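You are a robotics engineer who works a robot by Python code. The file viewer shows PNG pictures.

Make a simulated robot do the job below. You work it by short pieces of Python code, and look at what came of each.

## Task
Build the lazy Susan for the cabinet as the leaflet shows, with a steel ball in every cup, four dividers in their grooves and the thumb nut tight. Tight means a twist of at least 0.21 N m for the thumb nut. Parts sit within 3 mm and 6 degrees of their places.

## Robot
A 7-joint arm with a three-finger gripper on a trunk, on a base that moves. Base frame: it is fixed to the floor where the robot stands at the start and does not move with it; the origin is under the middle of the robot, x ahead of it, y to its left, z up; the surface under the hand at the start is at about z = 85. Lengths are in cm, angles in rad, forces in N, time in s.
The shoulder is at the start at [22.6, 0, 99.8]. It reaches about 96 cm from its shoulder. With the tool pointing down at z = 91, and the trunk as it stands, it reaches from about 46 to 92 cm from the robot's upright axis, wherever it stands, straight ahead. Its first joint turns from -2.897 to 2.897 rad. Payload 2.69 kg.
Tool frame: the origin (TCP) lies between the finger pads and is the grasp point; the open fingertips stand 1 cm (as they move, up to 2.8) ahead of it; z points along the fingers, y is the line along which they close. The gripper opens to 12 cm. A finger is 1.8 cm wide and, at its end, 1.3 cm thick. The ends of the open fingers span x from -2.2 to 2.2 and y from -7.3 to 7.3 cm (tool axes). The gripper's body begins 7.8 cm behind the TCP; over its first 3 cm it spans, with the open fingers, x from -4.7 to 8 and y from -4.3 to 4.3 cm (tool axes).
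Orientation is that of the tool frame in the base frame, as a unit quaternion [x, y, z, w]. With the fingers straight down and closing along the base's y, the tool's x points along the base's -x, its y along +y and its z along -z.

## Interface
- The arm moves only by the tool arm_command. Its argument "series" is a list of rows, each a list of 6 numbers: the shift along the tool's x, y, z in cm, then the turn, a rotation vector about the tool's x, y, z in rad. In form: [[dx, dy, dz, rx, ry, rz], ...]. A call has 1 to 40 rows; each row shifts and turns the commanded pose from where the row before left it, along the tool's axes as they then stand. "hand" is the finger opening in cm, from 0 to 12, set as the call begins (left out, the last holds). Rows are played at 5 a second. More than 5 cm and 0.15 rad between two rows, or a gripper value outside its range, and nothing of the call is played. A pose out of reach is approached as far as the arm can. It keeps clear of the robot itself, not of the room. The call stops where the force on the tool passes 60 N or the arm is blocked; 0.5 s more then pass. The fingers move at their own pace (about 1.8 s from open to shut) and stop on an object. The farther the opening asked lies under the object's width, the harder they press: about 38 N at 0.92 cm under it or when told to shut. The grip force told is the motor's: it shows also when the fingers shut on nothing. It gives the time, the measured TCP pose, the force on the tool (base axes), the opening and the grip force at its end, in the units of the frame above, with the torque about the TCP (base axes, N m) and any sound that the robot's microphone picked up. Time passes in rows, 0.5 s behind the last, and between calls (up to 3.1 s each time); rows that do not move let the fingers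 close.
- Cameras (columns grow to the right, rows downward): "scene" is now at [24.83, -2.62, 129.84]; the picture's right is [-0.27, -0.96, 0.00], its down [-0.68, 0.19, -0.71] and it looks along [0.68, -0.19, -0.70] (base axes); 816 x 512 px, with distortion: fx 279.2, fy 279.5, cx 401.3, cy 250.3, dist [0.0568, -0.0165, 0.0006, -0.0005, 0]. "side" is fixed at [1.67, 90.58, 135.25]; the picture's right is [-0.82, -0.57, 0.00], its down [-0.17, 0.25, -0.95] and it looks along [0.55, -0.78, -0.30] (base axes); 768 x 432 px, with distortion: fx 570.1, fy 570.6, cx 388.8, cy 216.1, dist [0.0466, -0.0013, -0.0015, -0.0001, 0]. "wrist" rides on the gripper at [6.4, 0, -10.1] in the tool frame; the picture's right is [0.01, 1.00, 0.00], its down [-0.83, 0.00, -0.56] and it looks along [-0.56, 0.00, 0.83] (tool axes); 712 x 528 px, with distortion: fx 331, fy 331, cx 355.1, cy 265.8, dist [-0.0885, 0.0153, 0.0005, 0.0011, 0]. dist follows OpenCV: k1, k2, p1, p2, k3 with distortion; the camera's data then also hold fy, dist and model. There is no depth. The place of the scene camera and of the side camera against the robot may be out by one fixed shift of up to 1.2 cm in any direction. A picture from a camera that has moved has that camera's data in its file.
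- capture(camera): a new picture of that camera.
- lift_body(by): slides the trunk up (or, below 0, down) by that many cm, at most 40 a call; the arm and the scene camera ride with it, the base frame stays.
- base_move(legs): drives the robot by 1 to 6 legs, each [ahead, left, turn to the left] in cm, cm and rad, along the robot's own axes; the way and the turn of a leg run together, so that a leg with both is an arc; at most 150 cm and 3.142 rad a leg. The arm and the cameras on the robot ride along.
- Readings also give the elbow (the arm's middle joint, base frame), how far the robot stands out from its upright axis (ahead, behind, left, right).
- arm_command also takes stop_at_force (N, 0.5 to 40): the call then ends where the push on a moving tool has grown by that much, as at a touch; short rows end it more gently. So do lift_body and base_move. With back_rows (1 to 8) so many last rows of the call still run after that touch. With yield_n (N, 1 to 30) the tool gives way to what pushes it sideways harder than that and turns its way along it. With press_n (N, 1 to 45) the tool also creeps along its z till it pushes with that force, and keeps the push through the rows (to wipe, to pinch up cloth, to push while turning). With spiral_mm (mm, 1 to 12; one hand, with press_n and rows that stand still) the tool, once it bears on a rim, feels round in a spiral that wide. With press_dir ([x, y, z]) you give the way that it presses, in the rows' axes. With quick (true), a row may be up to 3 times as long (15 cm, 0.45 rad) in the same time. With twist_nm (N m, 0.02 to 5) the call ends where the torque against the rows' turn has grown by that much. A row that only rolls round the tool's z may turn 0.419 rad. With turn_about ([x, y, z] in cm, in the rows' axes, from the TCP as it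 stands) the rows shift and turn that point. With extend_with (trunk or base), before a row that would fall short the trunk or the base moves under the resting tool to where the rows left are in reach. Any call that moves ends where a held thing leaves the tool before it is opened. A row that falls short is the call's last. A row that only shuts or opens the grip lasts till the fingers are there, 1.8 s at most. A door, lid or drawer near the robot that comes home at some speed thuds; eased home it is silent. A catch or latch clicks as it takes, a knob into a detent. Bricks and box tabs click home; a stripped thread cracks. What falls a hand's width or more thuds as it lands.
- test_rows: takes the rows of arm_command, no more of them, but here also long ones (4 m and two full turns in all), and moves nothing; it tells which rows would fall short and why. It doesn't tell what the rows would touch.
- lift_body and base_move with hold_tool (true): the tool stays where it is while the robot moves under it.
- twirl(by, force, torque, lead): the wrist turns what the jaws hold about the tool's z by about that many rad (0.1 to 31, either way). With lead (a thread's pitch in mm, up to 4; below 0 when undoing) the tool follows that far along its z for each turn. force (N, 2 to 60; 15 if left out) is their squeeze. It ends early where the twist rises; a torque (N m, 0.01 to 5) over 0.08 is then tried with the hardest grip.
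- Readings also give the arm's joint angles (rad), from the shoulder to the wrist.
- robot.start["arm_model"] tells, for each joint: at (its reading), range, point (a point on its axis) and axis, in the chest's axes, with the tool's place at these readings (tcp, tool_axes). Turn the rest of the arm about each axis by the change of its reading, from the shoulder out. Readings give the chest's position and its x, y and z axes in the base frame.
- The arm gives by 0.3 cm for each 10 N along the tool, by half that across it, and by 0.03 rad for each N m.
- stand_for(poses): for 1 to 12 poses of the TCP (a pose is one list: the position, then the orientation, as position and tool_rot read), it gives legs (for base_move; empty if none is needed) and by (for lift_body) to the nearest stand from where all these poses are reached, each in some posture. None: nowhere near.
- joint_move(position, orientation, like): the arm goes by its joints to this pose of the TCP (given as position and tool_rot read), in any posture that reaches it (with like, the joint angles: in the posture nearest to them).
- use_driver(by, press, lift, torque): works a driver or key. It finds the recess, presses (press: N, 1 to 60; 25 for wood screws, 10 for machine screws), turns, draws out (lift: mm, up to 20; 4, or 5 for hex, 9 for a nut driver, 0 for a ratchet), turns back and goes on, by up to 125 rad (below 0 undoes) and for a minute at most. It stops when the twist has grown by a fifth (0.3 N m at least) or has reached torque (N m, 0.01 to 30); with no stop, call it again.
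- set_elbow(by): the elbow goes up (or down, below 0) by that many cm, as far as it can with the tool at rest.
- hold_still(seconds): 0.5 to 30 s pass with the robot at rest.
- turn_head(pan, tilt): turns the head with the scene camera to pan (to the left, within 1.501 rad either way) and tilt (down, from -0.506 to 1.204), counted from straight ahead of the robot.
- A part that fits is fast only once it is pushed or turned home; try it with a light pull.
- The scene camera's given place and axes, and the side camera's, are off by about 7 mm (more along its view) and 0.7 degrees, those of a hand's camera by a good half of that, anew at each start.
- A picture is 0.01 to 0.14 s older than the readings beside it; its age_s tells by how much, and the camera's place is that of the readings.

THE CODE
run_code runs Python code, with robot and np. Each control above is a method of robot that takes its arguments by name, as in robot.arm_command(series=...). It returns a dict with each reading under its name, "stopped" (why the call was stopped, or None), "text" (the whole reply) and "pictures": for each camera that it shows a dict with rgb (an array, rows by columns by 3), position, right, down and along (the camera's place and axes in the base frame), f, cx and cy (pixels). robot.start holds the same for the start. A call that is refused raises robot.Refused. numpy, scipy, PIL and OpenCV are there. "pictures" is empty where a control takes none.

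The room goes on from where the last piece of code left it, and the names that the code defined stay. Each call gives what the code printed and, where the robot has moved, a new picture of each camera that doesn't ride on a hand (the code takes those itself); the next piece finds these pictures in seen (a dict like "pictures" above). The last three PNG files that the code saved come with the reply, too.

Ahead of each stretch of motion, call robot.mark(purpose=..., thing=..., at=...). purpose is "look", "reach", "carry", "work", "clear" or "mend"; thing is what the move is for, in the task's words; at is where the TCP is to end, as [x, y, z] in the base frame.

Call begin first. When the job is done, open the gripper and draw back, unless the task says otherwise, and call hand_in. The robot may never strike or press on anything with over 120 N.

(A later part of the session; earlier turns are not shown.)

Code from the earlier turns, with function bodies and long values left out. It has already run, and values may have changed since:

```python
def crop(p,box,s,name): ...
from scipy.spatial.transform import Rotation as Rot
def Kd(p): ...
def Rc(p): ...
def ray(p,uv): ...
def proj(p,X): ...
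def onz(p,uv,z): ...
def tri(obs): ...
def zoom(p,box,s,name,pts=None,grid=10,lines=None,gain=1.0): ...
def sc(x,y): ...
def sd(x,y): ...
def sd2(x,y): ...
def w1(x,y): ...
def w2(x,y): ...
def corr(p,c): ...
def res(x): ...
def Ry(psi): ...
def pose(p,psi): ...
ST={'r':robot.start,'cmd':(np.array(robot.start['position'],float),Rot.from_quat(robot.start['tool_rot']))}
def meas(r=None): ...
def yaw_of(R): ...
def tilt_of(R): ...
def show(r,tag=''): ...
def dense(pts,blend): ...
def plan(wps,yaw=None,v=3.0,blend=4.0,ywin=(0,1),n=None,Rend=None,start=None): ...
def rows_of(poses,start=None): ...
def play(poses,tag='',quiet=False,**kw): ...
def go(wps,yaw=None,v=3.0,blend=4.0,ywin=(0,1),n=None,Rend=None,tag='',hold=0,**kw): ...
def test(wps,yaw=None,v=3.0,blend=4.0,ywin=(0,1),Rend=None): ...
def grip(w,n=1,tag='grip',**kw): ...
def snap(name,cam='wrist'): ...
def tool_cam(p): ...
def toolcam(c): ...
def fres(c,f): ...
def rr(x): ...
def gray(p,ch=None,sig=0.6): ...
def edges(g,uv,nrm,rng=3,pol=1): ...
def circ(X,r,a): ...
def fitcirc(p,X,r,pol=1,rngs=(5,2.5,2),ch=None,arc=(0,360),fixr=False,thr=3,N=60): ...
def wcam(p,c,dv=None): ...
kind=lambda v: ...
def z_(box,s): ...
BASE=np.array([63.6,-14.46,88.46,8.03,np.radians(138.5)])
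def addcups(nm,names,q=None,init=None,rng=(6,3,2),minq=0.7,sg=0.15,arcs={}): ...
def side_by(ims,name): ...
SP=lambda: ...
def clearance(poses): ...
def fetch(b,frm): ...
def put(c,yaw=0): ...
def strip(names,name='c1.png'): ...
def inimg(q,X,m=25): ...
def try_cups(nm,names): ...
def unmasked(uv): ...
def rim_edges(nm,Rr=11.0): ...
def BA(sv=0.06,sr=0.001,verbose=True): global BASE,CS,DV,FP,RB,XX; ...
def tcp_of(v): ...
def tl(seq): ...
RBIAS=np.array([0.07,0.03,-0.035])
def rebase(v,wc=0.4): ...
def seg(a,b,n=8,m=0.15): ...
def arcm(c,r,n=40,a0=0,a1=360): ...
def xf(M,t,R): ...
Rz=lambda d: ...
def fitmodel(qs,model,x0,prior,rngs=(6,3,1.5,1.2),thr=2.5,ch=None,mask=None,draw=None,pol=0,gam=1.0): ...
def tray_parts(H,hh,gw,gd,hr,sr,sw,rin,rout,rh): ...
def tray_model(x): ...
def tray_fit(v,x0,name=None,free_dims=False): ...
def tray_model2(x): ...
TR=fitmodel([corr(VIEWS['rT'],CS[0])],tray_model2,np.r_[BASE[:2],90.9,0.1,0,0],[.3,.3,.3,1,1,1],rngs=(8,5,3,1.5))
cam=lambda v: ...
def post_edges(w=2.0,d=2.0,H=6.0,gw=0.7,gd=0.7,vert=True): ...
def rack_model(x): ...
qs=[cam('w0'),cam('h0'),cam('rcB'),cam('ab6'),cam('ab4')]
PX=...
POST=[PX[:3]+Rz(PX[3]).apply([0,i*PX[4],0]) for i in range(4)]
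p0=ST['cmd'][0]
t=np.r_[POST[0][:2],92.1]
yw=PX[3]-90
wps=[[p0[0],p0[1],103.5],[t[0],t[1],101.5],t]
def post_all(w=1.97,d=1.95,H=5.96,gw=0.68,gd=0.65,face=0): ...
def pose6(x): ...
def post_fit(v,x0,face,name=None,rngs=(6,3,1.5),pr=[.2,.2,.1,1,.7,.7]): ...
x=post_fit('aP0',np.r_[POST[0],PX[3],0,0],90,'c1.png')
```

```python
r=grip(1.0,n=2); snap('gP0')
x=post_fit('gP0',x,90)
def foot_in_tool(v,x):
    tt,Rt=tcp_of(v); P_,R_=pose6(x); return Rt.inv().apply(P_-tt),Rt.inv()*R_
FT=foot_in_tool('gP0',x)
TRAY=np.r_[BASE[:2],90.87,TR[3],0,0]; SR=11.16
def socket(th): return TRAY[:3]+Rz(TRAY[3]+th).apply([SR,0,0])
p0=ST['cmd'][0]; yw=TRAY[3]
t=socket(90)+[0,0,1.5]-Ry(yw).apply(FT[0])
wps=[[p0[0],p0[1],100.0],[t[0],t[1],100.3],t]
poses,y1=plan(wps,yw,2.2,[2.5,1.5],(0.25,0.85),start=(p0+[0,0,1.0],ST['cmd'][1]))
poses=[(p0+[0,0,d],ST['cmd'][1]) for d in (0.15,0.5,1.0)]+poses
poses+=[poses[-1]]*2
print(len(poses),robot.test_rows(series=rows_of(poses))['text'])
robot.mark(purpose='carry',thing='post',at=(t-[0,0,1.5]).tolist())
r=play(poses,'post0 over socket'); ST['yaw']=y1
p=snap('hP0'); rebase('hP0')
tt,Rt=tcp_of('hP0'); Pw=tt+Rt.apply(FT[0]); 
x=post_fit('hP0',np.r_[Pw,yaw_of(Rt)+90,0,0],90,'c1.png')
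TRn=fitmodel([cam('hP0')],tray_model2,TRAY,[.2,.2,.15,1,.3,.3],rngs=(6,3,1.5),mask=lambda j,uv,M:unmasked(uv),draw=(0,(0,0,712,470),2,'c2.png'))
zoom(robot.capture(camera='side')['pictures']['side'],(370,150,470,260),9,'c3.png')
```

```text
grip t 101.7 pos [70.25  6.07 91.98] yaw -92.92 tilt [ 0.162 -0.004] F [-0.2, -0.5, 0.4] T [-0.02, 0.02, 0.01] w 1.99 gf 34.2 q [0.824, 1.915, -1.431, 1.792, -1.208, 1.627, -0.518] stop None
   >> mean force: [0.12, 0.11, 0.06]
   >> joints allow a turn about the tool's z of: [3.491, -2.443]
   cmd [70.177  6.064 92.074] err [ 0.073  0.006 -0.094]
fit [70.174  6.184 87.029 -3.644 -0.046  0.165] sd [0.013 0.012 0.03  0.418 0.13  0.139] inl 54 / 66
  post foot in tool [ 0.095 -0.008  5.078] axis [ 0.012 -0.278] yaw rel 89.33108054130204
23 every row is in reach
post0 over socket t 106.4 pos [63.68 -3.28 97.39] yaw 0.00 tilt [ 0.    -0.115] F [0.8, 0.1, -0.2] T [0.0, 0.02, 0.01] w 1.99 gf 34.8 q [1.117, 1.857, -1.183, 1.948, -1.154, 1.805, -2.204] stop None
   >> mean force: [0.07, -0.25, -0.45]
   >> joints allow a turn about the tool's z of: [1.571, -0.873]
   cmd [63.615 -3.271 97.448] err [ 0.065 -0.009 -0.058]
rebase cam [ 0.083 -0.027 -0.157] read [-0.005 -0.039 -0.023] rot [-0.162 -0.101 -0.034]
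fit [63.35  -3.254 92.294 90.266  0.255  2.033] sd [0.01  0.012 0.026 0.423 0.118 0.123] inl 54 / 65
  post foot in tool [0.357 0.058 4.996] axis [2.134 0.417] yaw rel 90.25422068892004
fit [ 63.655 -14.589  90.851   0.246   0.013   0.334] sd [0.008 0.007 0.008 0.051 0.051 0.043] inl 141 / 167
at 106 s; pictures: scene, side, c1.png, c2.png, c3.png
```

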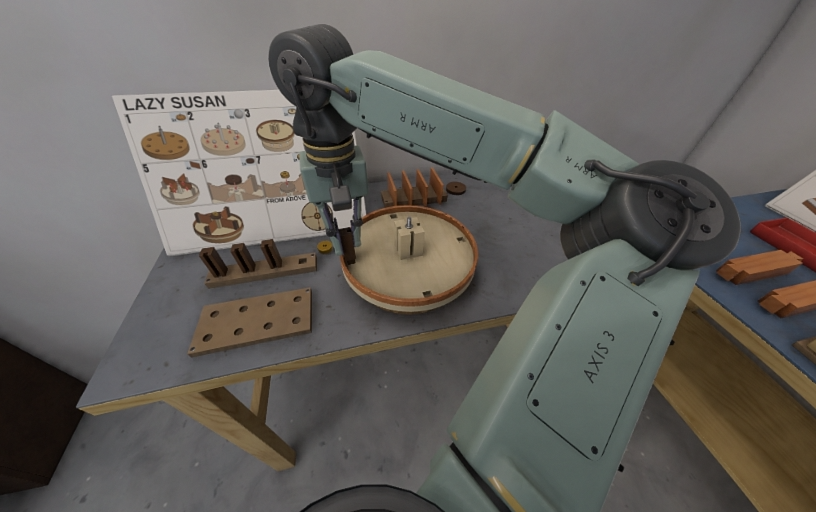

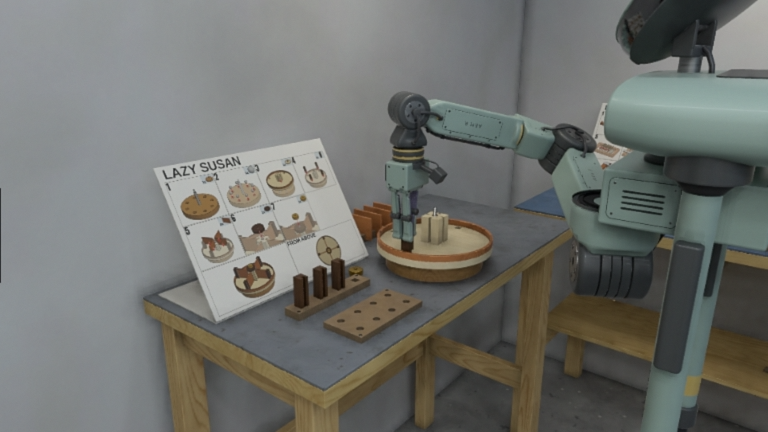

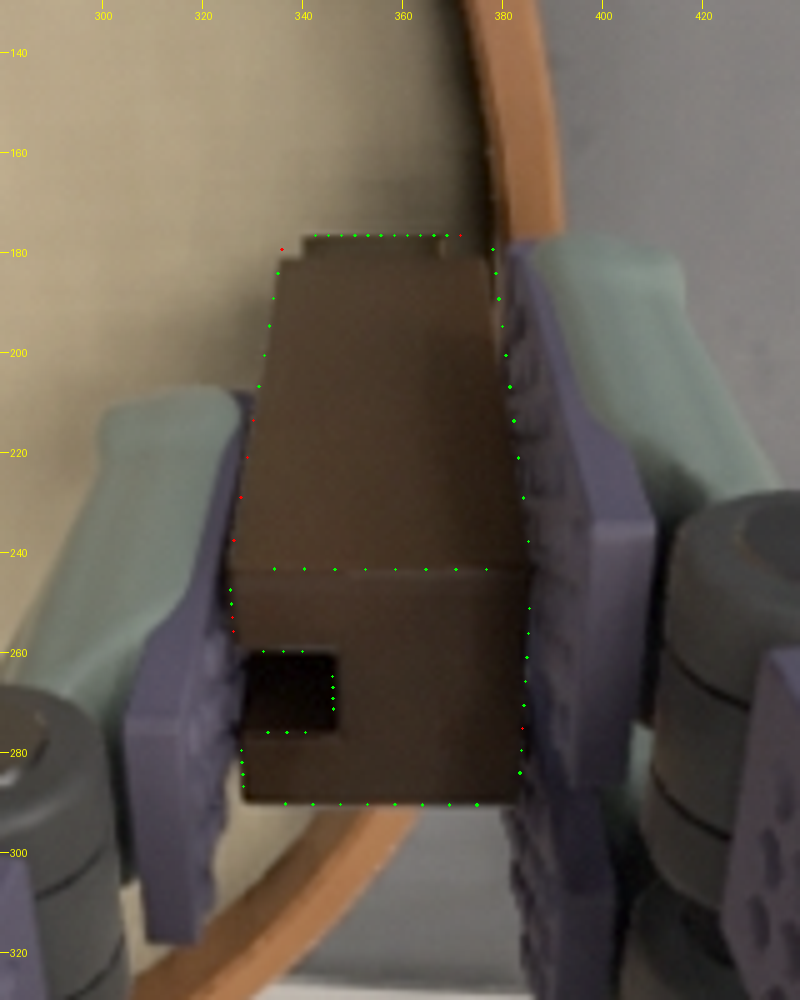

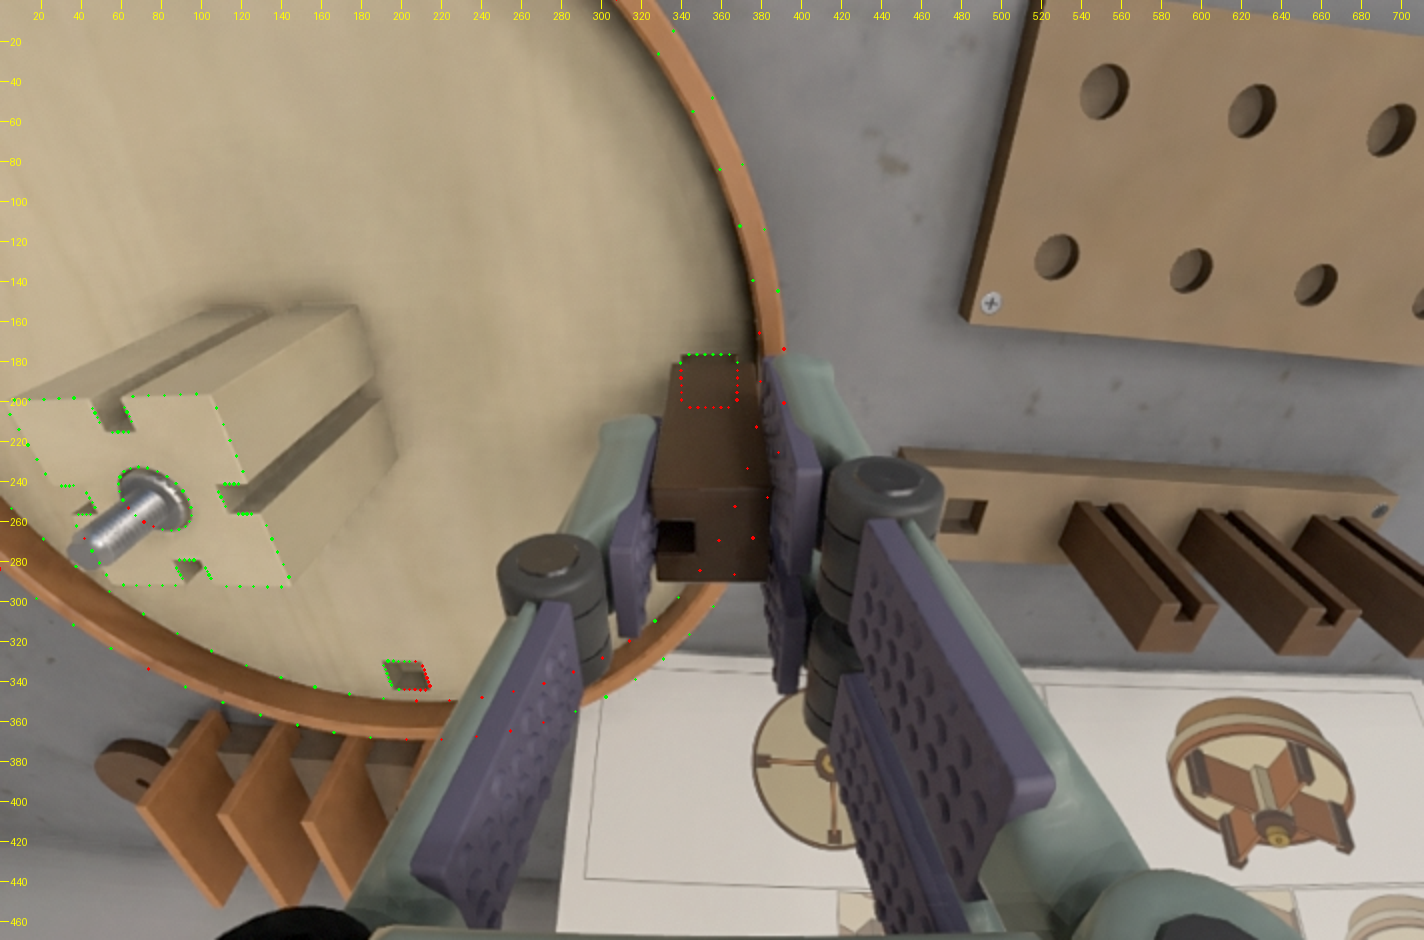

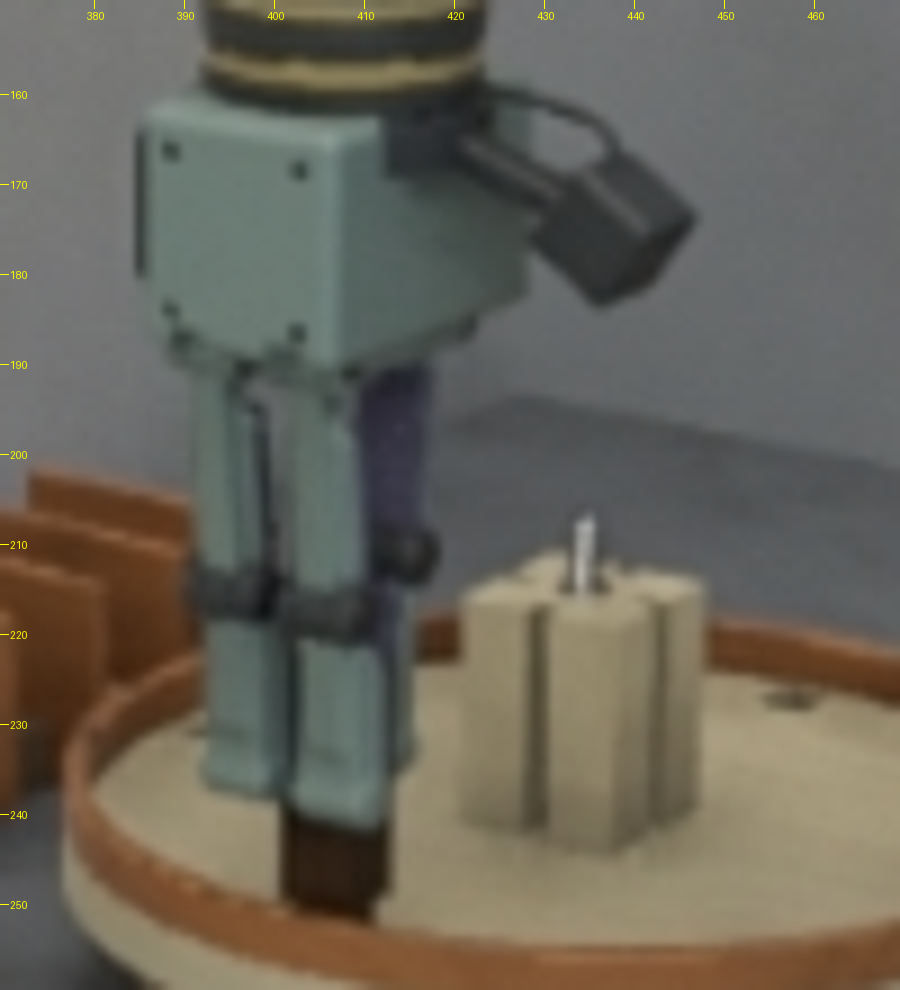

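```python
def rel_socket(v,th,face,FT,names=(None,None)):
    tt,Rt=tcp_of(v); Pw=tt+Rt.apply(FT[0]); ya=yaw_of(Rt)+{90:90,180:0,0:180}[face]
    rv=np.degrees((Rt*Ry(yaw_of(Rt)).inv()).as_rotvec())
    x=post_fit(v,np.r_[Pw,ya,rv[0],rv[1]],face,names[0],rngs=(2,1.5),pr=[.1,.1,.05,.5,.3,.3])
    def msk(j,uv,M): return unmasked(uv)&~((uv[:,0]>322)&(uv[:,0]<392)&(uv[:,1]>proj(cam(v),Pw+Rt.apply([1,0,0]))[1]-1.5)&(uv[:,1]<296))
    T=fitmodel([cam(v)],tray_model2,TRAY,[.2,.2,.15,1.5,.3,.3],rngs=(8,5,3,1.5),mask=msk,draw=(0,(0,0,712,470),2,names[1]) if names[1] else None)
    Pt,Rr=pose6(T); s=Pt+(Rr*Rz(th)).apply([SR,0,0]); Pp,Rp=pose6(x)
    d=s-Pp; dyaw=(T[3]+th-x[3]+180)%360-180
    print('socket',s,'foot',Pp,'d',d,'dyaw %.2f'%dyaw,'tool tilt',tilt_of(Rt))
    return d,dyaw,x,T
d,dyaw,x,T=rel_socket('hP0',90,90,FT,('c1.png',None))
```

```text
fit [63.611 -3.309 92.161 90.168 -0.402  0.319] sd [0.025 0.014 0.033 0.394 0.141 0.218] inl 46 / 60
  post foot in tool [0.096 0.003 5.13 ] axis [ 0.42 -0.24] yaw rel 90.15664398997598
fit [ 63.651 -14.583  90.857   0.235   0.014   0.343] sd [0.008 0.008 0.008 0.052 0.051 0.043] inl 141 / 165
socket [63.605 -3.423 90.86 ] foot [63.611 -3.309 92.161] d [-0.006 -0.114 -1.301] dyaw 0.07 tool tilt [ 0.101 -0.162]
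at 106 s; pictures: c1.png
```

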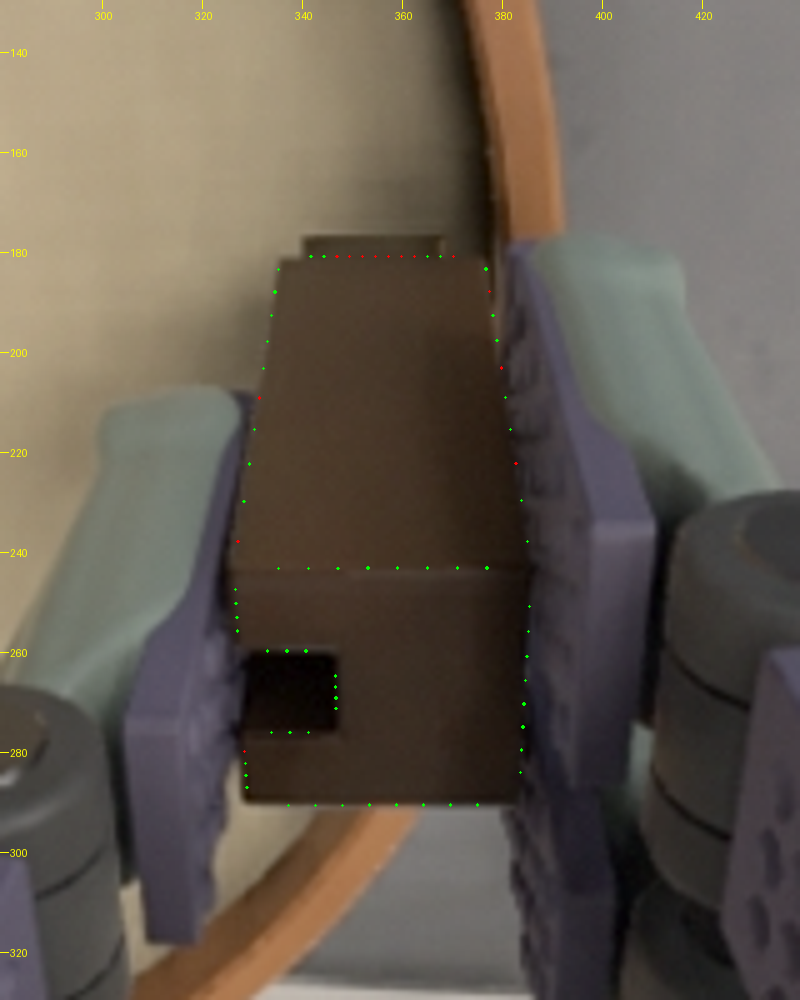

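```python
def insert(d,dyaw,extra=0.35,F=8,tag='insert',step=0.15):
    p0,Rn=ST['cmd']; Rv=Ry(yaw_of(Rn)+dyaw); xy=p0[:2]+d[:2]
    zs=np.r_[p0[2]-0.03,p0[2]-0.08,np.arange(p0[2]-0.16,p0[2]+d[2]-extra,-step)]
    poses=[(np.r_[xy,z],Rv) for z in zs]
    r=play(poses,tag,stop_at_force=F)
    z=meas(r)[0][2]-RBIAS[2]
    if r['stopped']: ST['cmd']=(np.r_[xy,z],Rv)
    print('  left to seat',z-(p0[2]+d[2]))
    return r
robot.mark(purpose='work',thing='post',at=(ST['cmd'][0]+d).tolist())
r=insert(d,dyaw)
snap('iP0'); d2,dyaw2,x,T=rel_socket('iP0',90,90,FT,('c1.png',None))
```

```text
insert t 109.1 pos [63.73 -3.31 96.02] yaw 0.00 tilt [0.115 0.   ] F [0.3, 1.6, 2.6] T [0.13, -0.01, -0.02] w 1.99 gf 34.6 q [1.126, 1.836, -1.201, 1.972, -1.175, 1.787, -2.201] stop None
   >> joints allow a turn about the tool's z of: [1.745, -0.873]
   cmd [63.635 -3.405 95.88 ] err [0.095 0.095 0.14 ]
  left to seat -0.03403500665149295
fit [63.413 -3.386 90.889 90.139 -0.108  0.078] sd [0.015 0.019 0.041 0.401 0.182 0.198] inl 52 / 69
  post foot in tool [0.08  0.021 5.121] axis [ 0.165 -0.049] yaw rel 90.23959438240757
fit [ 63.472 -14.552  90.932   0.283  -0.091   0.478] sd [0.008 0.007 0.007 0.064 0.06  0.043] inl 125 / 149
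socket [63.417 -3.392 90.914] foot [63.413 -3.386 90.889] d [ 0.003 -0.006  0.026] dyaw 0.14 tool tilt [ 0.086 -0.06 ]
at 109 s; pictures: scene, side, c1.png
```

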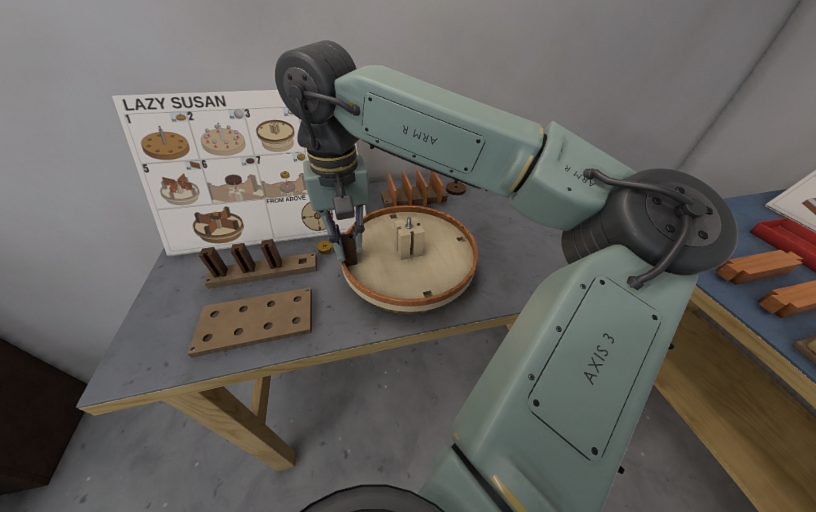

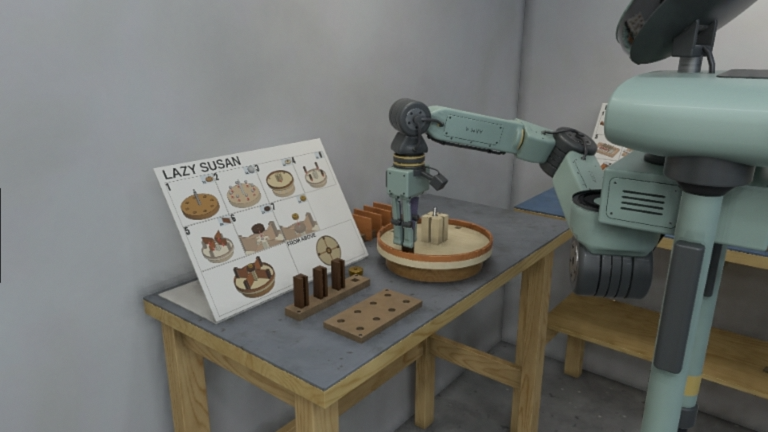

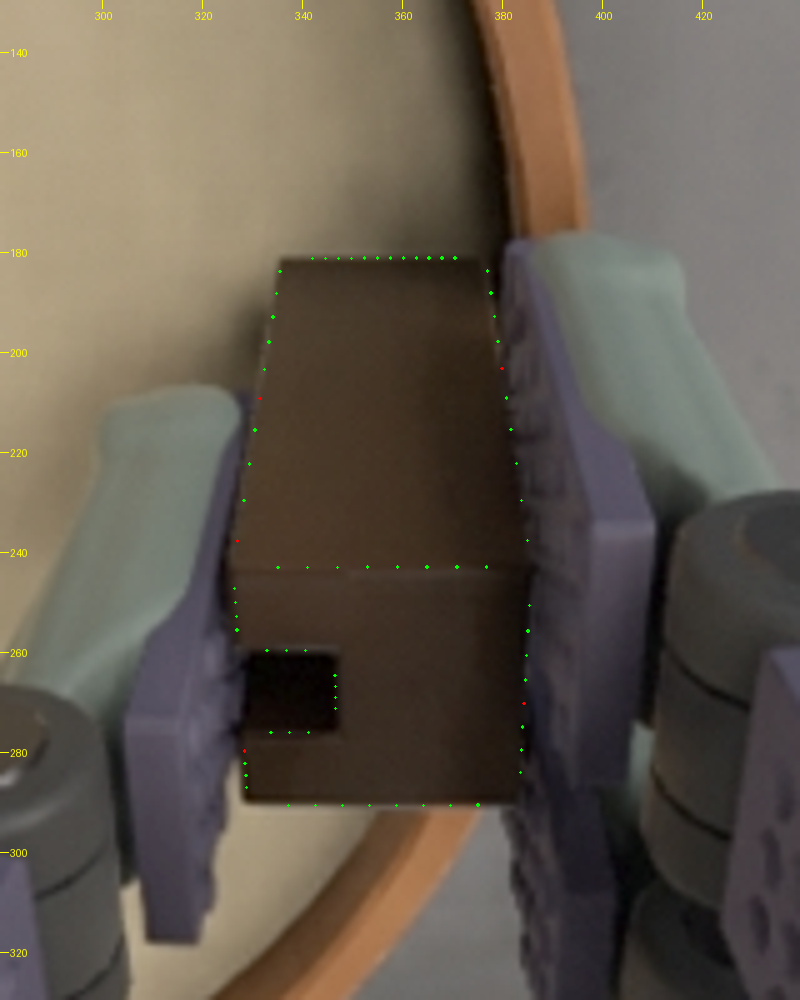

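```python
p0,Rv=ST['cmd']
r=play([(p0-[0,0,d],Rv) for d in (0.1,0.2,0.3,0.38,0.38,0.38)],'press')
snap('iP0b'); rel_socket('iP0b',90,90,FT)
```

```text
press t 110.4 pos [63.69 -3.32 95.99] yaw 0.11 tilt [0.343 0.344] F [0.9, 2.7, 9.7] T [0.06, -0.01, 0.02] w 1.99 gf 34.8 q [1.127, 1.834, -1.201, 1.974, -1.176, 1.785, -2.201] stop None
   >> mean force: [1.13, 2.06, 9.88]
   >> joints allow a turn about the tool's z of: [1.745, -0.873]
   cmd [63.635 -3.405 95.5  ] err [0.055 0.085 0.49 ]
fit [63.387 -3.258 90.979 90.265  0.151 -0.185] sd [0.012 0.021 0.032 0.449 0.201 0.15 ] inl 51 / 68
  post foot in tool [0.086 0.022 5.101] axis [ 0.088 -0.046] yaw rel 90.37249436513372
fit [ 63.468 -14.413  91.003   0.399  -0.064   0.411] sd [0.008 0.007 0.007 0.06  0.064 0.047] inl 121 / 146
socket [63.39  -3.254 90.991] foot [63.387 -3.258 90.979] d [0.003 0.004 0.012] dyaw 0.13 tool tilt [0.273 0.196]
at 110 s; pictures: scene, side
```

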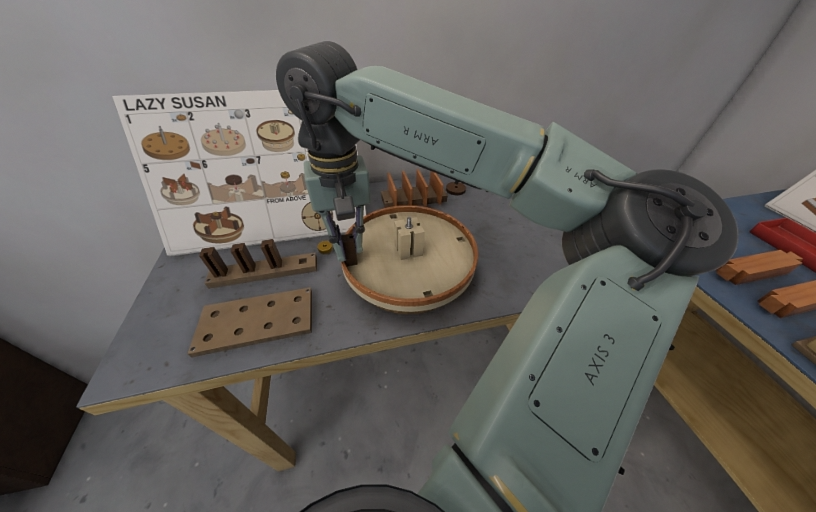

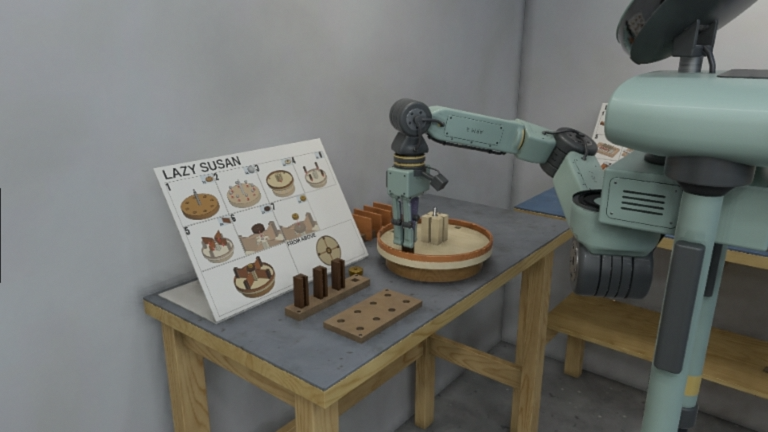

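```python
xy=np.array([63.635,-3.385])
r=play([(np.r_[xy,z],Rv) for z in (95.8,96.05,96.22,96.22,96.22,96.22)],'pull')
snap('iP0c'); rel_socket('iP0c',90,90,FT);
```

```text
pull t 111.7 pos [63.6  -3.33 96.27] yaw -0.12 tilt [0.23  0.344] F [-0.2, 2.9, -0.6] T [0.14, -0.03, 0.05] w 1.99 gf 34.6 q [1.127, 1.836, -1.197, 1.97, -1.171, 1.791, -2.203] stop None
   >> mean force: [-0.07, 2.43, -1.36]
   >> joints allow a turn about the tool's z of: [1.571, -0.873]
   cmd [63.635 -3.385 96.22 ] err [-0.035  0.055  0.05 ]
fit [63.327 -3.369 91.04  90.242  0.031  0.013] sd [0.012 0.017 0.033 0.388 0.165 0.158] inl 52 / 69
  post foot in tool [0.084 0.016 5.112] axis [ 0.126 -0.105] yaw rel 90.25274418334635
fit [ 63.422 -14.519  90.896   0.416  -0.022   0.439] sd [0.008 0.007 0.007 0.069 0.059 0.042] inl 126 / 152
socket [63.341 -3.36  90.892] foot [63.327 -3.369 91.04 ] d [ 0.015  0.009 -0.148] dyaw 0.17 tool tilt [0.113 0.136]
at 112 s; pictures: scene, side
```

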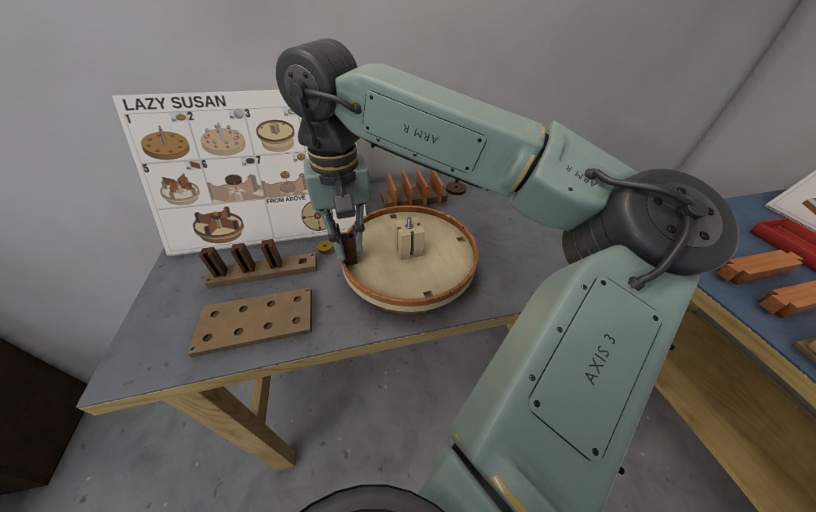

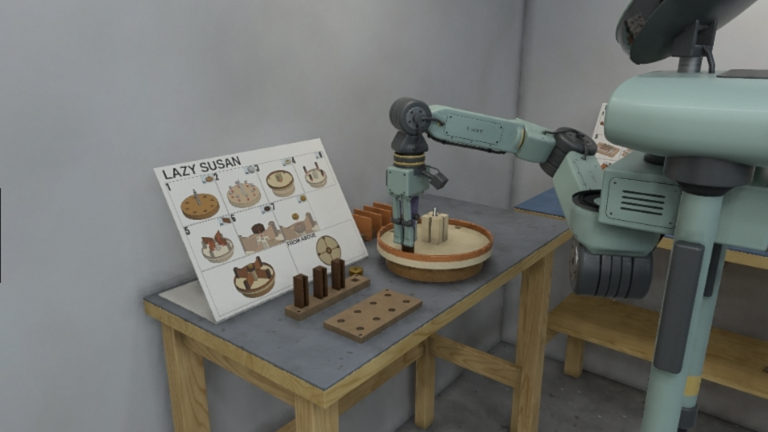

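```python
xy=np.array([63.65,-3.35])
r=play([(np.r_[xy,z],Rv) for z in (96.0,95.75,95.5,95.3,95.15,95.15,95.15)],'press')
snap('iP0d'); rel_socket('iP0d',90,90,FT);
r=play([(np.r_[xy,z],Rv) for z in (95.5,95.85,95.95)],'ease')
robot.mark(purpose='clear',thing='post',at=[xy[0],xy[1],96])
r=grip(3.8,n=1); snap('rP0'); rebase('rP0',0.6); d_,_,x,T=rel_socket('rP0',90,90,FT,('c1.png',None))
```

```text
press t 113.2 pos [63.55 -3.34 95.98] yaw -0.11 tilt [ 0.229 -0.   ] F [-0.2, 1.0, 17.6] T [-0.01, 0.07, 0.01] w 1.99 gf 34.8 q [1.122, 1.834, -1.204, 1.974, -1.18, 1.787, -2.199] stop None
   >> mean force: [0.46, 0.67, 18.1]
   >> joints allow a turn about the tool's z of: [1.745, -0.873]
   cmd [63.65 -3.35 95.15] err [-0.1   0.01  0.83]
fit [63.415 -3.42  90.975 90.043 -0.703 -0.455] sd [0.012 0.014 0.032 0.305 0.157 0.138] inl 50 / 65
  post foot in tool [ 0.118 -0.028  5.005] axis [-0.182 -0.584] yaw rel 90.13929660636599
fit [ 63.495 -14.554  91.037   0.231  -0.707   0.437] sd [0.008 0.007 0.007 0.059 0.059 0.043] inl 125 / 147
socket [63.45  -3.395 90.9  ] foot [63.415 -3.42  90.975] d [ 0.034  0.025 -0.075] dyaw 0.19 tool tilt [ 0.274 -0.119]
ease t 114.0 pos [63.6  -3.37 96.04] yaw 0.00 tilt [0.115 0.   ] F [-0.2, 0.9, 0.7] T [0.1, -0.02, -0.02] w 1.99 gf 34.9 q [1.127, 1.841, -1.206, 1.974, -1.171, 1.78, -2.203] stop None
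   >> joints allow a turn about the tool's z of: [1.745, -0.873]
   cmd [63.65 -3.35 95.95] err [-0.05 -0.02  0.09]
grip t 114.8 pos [63.61 -3.37 96.05] yaw 0.57 tilt [0.229 0.116] F [0.6, 0.2, 0.2] T [0.01, 0.0, 0.01] w 3.82 gf 0.1 q [1.127, 1.84, -1.206, 1.972, -1.173, 1.782, -2.211] stop None
   >> mean force: [0.06, 0.15, 0.05]
   >> joints allow a turn about the tool's z of: [1.745, -0.873]
   cmd [63.65 -3.35 95.95] err [-0.04 -0.02  0.1 ]
rebase cam [-0.175 -0.11   0.146] read [-0.11  -0.05   0.135] rot [-0.024 -0.14   0.314]
fit [63.356 -3.441 91.126 90.271  0.299 -0.754] sd [0.011 0.012 0.028 0.285 0.124 0.142] inl 62 / 65
  post foot in tool [0.13  0.021 4.969] axis [-0.616  0.318] yaw rel 89.87255888626628
fit [ 63.458 -14.631  91.      0.256  -0.017   0.382] sd [0.008 0.008 0.008 0.06  0.058 0.042] inl 130 / 147
socket [63.408 -3.471 90.997] foot [63.356 -3.441 91.126] d [ 0.052 -0.03  -0.129] dyaw -0.01 tool tilt [ 0.14  -0.023]
at 115 s; pictures: scene, side, c1.png
```

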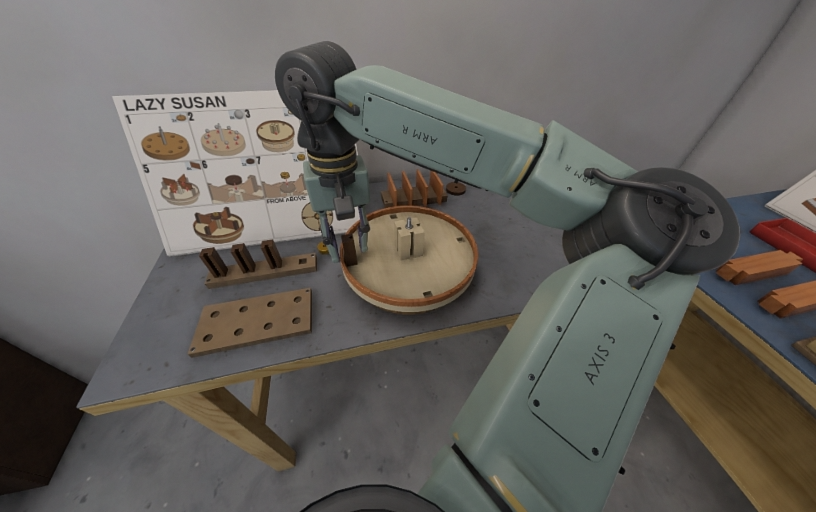

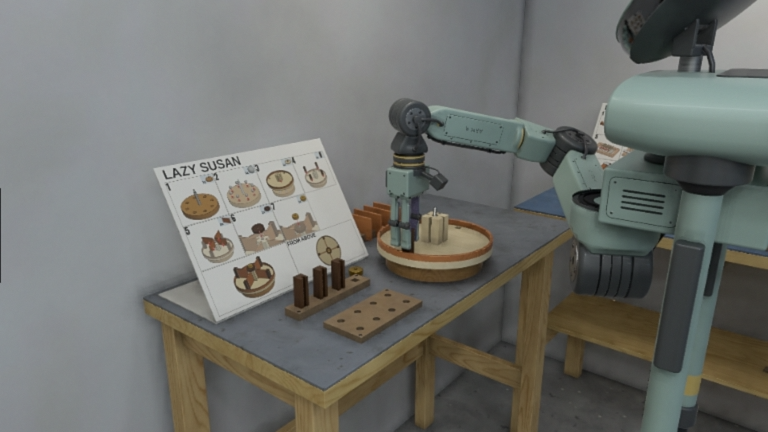

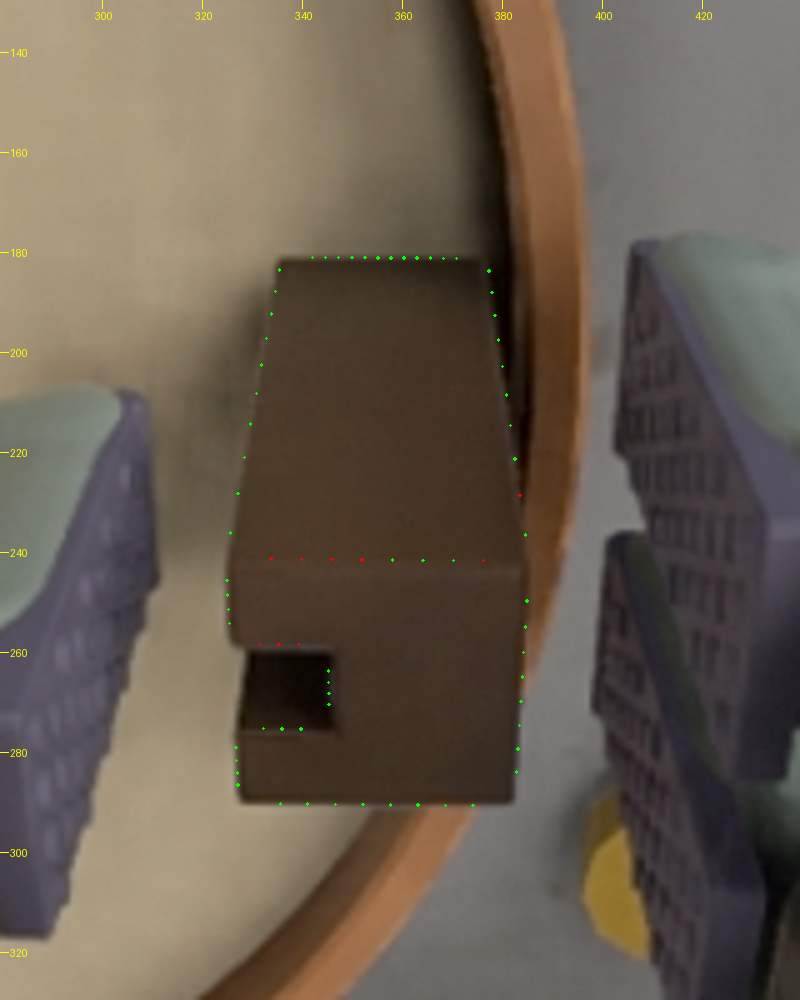

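```python
TRAY[3]=0.25
def pick_post(i,via,ywin=(0.2,0.8),bl=None):
    global FT
    p0=ST['cmd'][0]; t=np.r_[POST[i][:2]+[0,0.03],92.1]; yw=PX[3]
    wps=[[p0[0],p0[1],via[0]]]+via[1:]+[[t[0],t[1],99.5],t]; bl=bl or [1.5]+[4]*len(via[1:])+[3]
    poses,y1=plan(wps,yw,2.8,bl,ywin); poses+=[poses[-1]]*2
    tr=robot.test_rows(series=rows_of(poses[:40]))['text']; print(len(poses),tr); assert 'every row' in tr
    robot.mark(purpose='reach',thing='post',at=t.tolist())
    r=play(poses,'to post%d'%i); ST['yaw']=y1; assert not r['stopped']
    snap('aP%d'%i); rebase('aP%d'%i)
    x=post_fit('aP%d'%i,np.r_[POST[i],PX[3],0,0],180,None,rngs=(5,3,1.5),pr=[.2,.2,.05,1,.3,.3])
    f=foot_in_tool('aP%d'%i,x)[0]; assert abs(f[0])<0.3 and abs(f[1])<0.25
    r=grip(1.0,n=2); snap('gP%d'%i); assert 1.9<r['grip_width']<2.1
    x=post_fit('gP%d'%i,x,180,'c3.png',rngs=(4,2,1.5),pr=[.2,.2,.05,1,.3,.3]); FT=foot_in_tool('gP%d'%i,x)
def hover_post(i,th,via,ywin=(0.2,0.85),zc=100.3):
    p0,Rn=ST['cmd']; yw=TRAY[3]+th
    t=socket(th)+[0,0,1.55]-Ry(yw).apply(FT[0])
    wps=[[p0[0],p0[1],zc]]+via+[[t[0],t[1],zc+0.2],t]
    poses,y1=plan(wps,yw,2.6,[2.0]+[4]*len(via)+[1.3],ywin,start=(p0+[0,0,1.0],Rn))
    poses=[(p0+[0,0,d],Rn) for d in (0.15,0.5,1.0)]+poses; poses+=[poses[-1]]*2
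    tr=robot.test_rows(series=rows_of(poses[:40]))['text']; print(len(poses),tr); assert 'every row' in tr
    robot.mark(purpose='carry',thing='post',at=(t-[0,0,1.55]).tolist())
    r=play(poses,'post%d over socket'%i); ST['yaw']=y1; assert not r['stopped']
    snap('hP%d'%i); rebase('hP%d'%i)
    return rel_socket('hP%d'%i,th,180,FT,('c1.png','c2.png'))
pick_post(1,[101.0])
d,dyaw,x,T=hover_post(1,0,[])
```

```text
14 every row is in reach
to post1 t 117.7 pos [70.49 11.13 92.11] yaw -2.98 tilt [-0.341  0.123] F [-0.3, 0.0, 0.2] T [-0.03, 0.0, -0.03] w 3.82 gf 0.0 q [0.691, 1.876, -1.417, 1.742, -1.236, 1.665, -2.0] stop None
   >> mean force: [-0.27, 0.15, 0.06]
   >> joints allow a turn about the tool's z of: [5.061, -1.047]
   cmd [70.45 11.08 92.1 ] err [0.04 0.05 0.01]
rebase cam [-0.026 -0.069  0.068] read [-0.03   0.02   0.045] rot [ 0.047  0.379 -0.082]
fit [70.455 10.994 87.137 -3.157 -0.055 -0.373] sd [0.01  0.01  0.024 0.266 0.101 0.114] inl 71 / 85
  post foot in tool [-0.065 -0.017  5.031] axis [-0.757 -0.062] yaw rel -0.12882009650642168
grip t 118.9 pos [70.49 11.12 92.12] yaw -2.98 tilt [-0.341  0.123] F [-0.3, -0.2, -0.1] T [0.0, -0.02, 0.0] w 2.02 gf 33.4 q [0.691, 1.876, -1.417, 1.742, -1.236, 1.665, -2.0] stop None
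   >> mean force: [-0.2, 0.15, 0.16]
   >> joints allow a turn about the tool's z of: [5.061, -1.047]
   cmd [70.433 11.062 92.134] err [ 0.057  0.058 -0.014]
fit [70.475 11.008 87.062 -3.036  0.018  0.189] sd [0.014 0.013 0.038 0.321 0.138 0.158] inl 54 / 78
  post foot in tool [-0.085 -0.004  5.106] axis [-0.19 -0.03] yaw rel -0.007078636618520928
21 every row is in reach
post1 over socket t 123.2 pos [ 74.66 -14.48  97.45] yaw 0.00 tilt [ 0.    -0.115] F [-1.1, -0.8, -0.7] T [-0.03, -0.01, 0.02] w 2.02 gf 34.6 q [1.038, 1.843, -1.312, 1.473, -1.316, 1.848, -2.637] stop None
   >> mean force: [0.14, -0.22, -0.3]
   >> joints allow a turn about the tool's z of: [5.76, -0.349]
   cmd [ 74.603 -14.386  97.526] err [ 0.057 -0.094 -0.076]
rebase cam [-0.028 -0.07   0.013] read [-0.013 -0.124 -0.041] rot [-0.208  0.195 -0.336]
fit [ 74.631 -14.486  92.44    0.087  -0.284   0.045] sd [0.013 0.012 0.027 0.312 0.134 0.123] inl 47 / 70
  post foot in tool [-0.073 -0.01   5.098] axis [-0.151 -0.076] yaw rel 0.17352977902890288
fit [ 63.461 -14.463  90.949   0.461   0.021   0.677] sd [0.021 0.034 0.021 0.206 0.255 0.315] inl 45 / 45
socket [ 74.62  -14.373  90.817] foot [ 74.631 -14.486  92.44 ] d [-0.01   0.112 -1.623] dyaw 0.37 tool tilt [-0.196 -0.208]
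at 123 s; pictures: scene, side, c3.png, c1.png, c2.png
```

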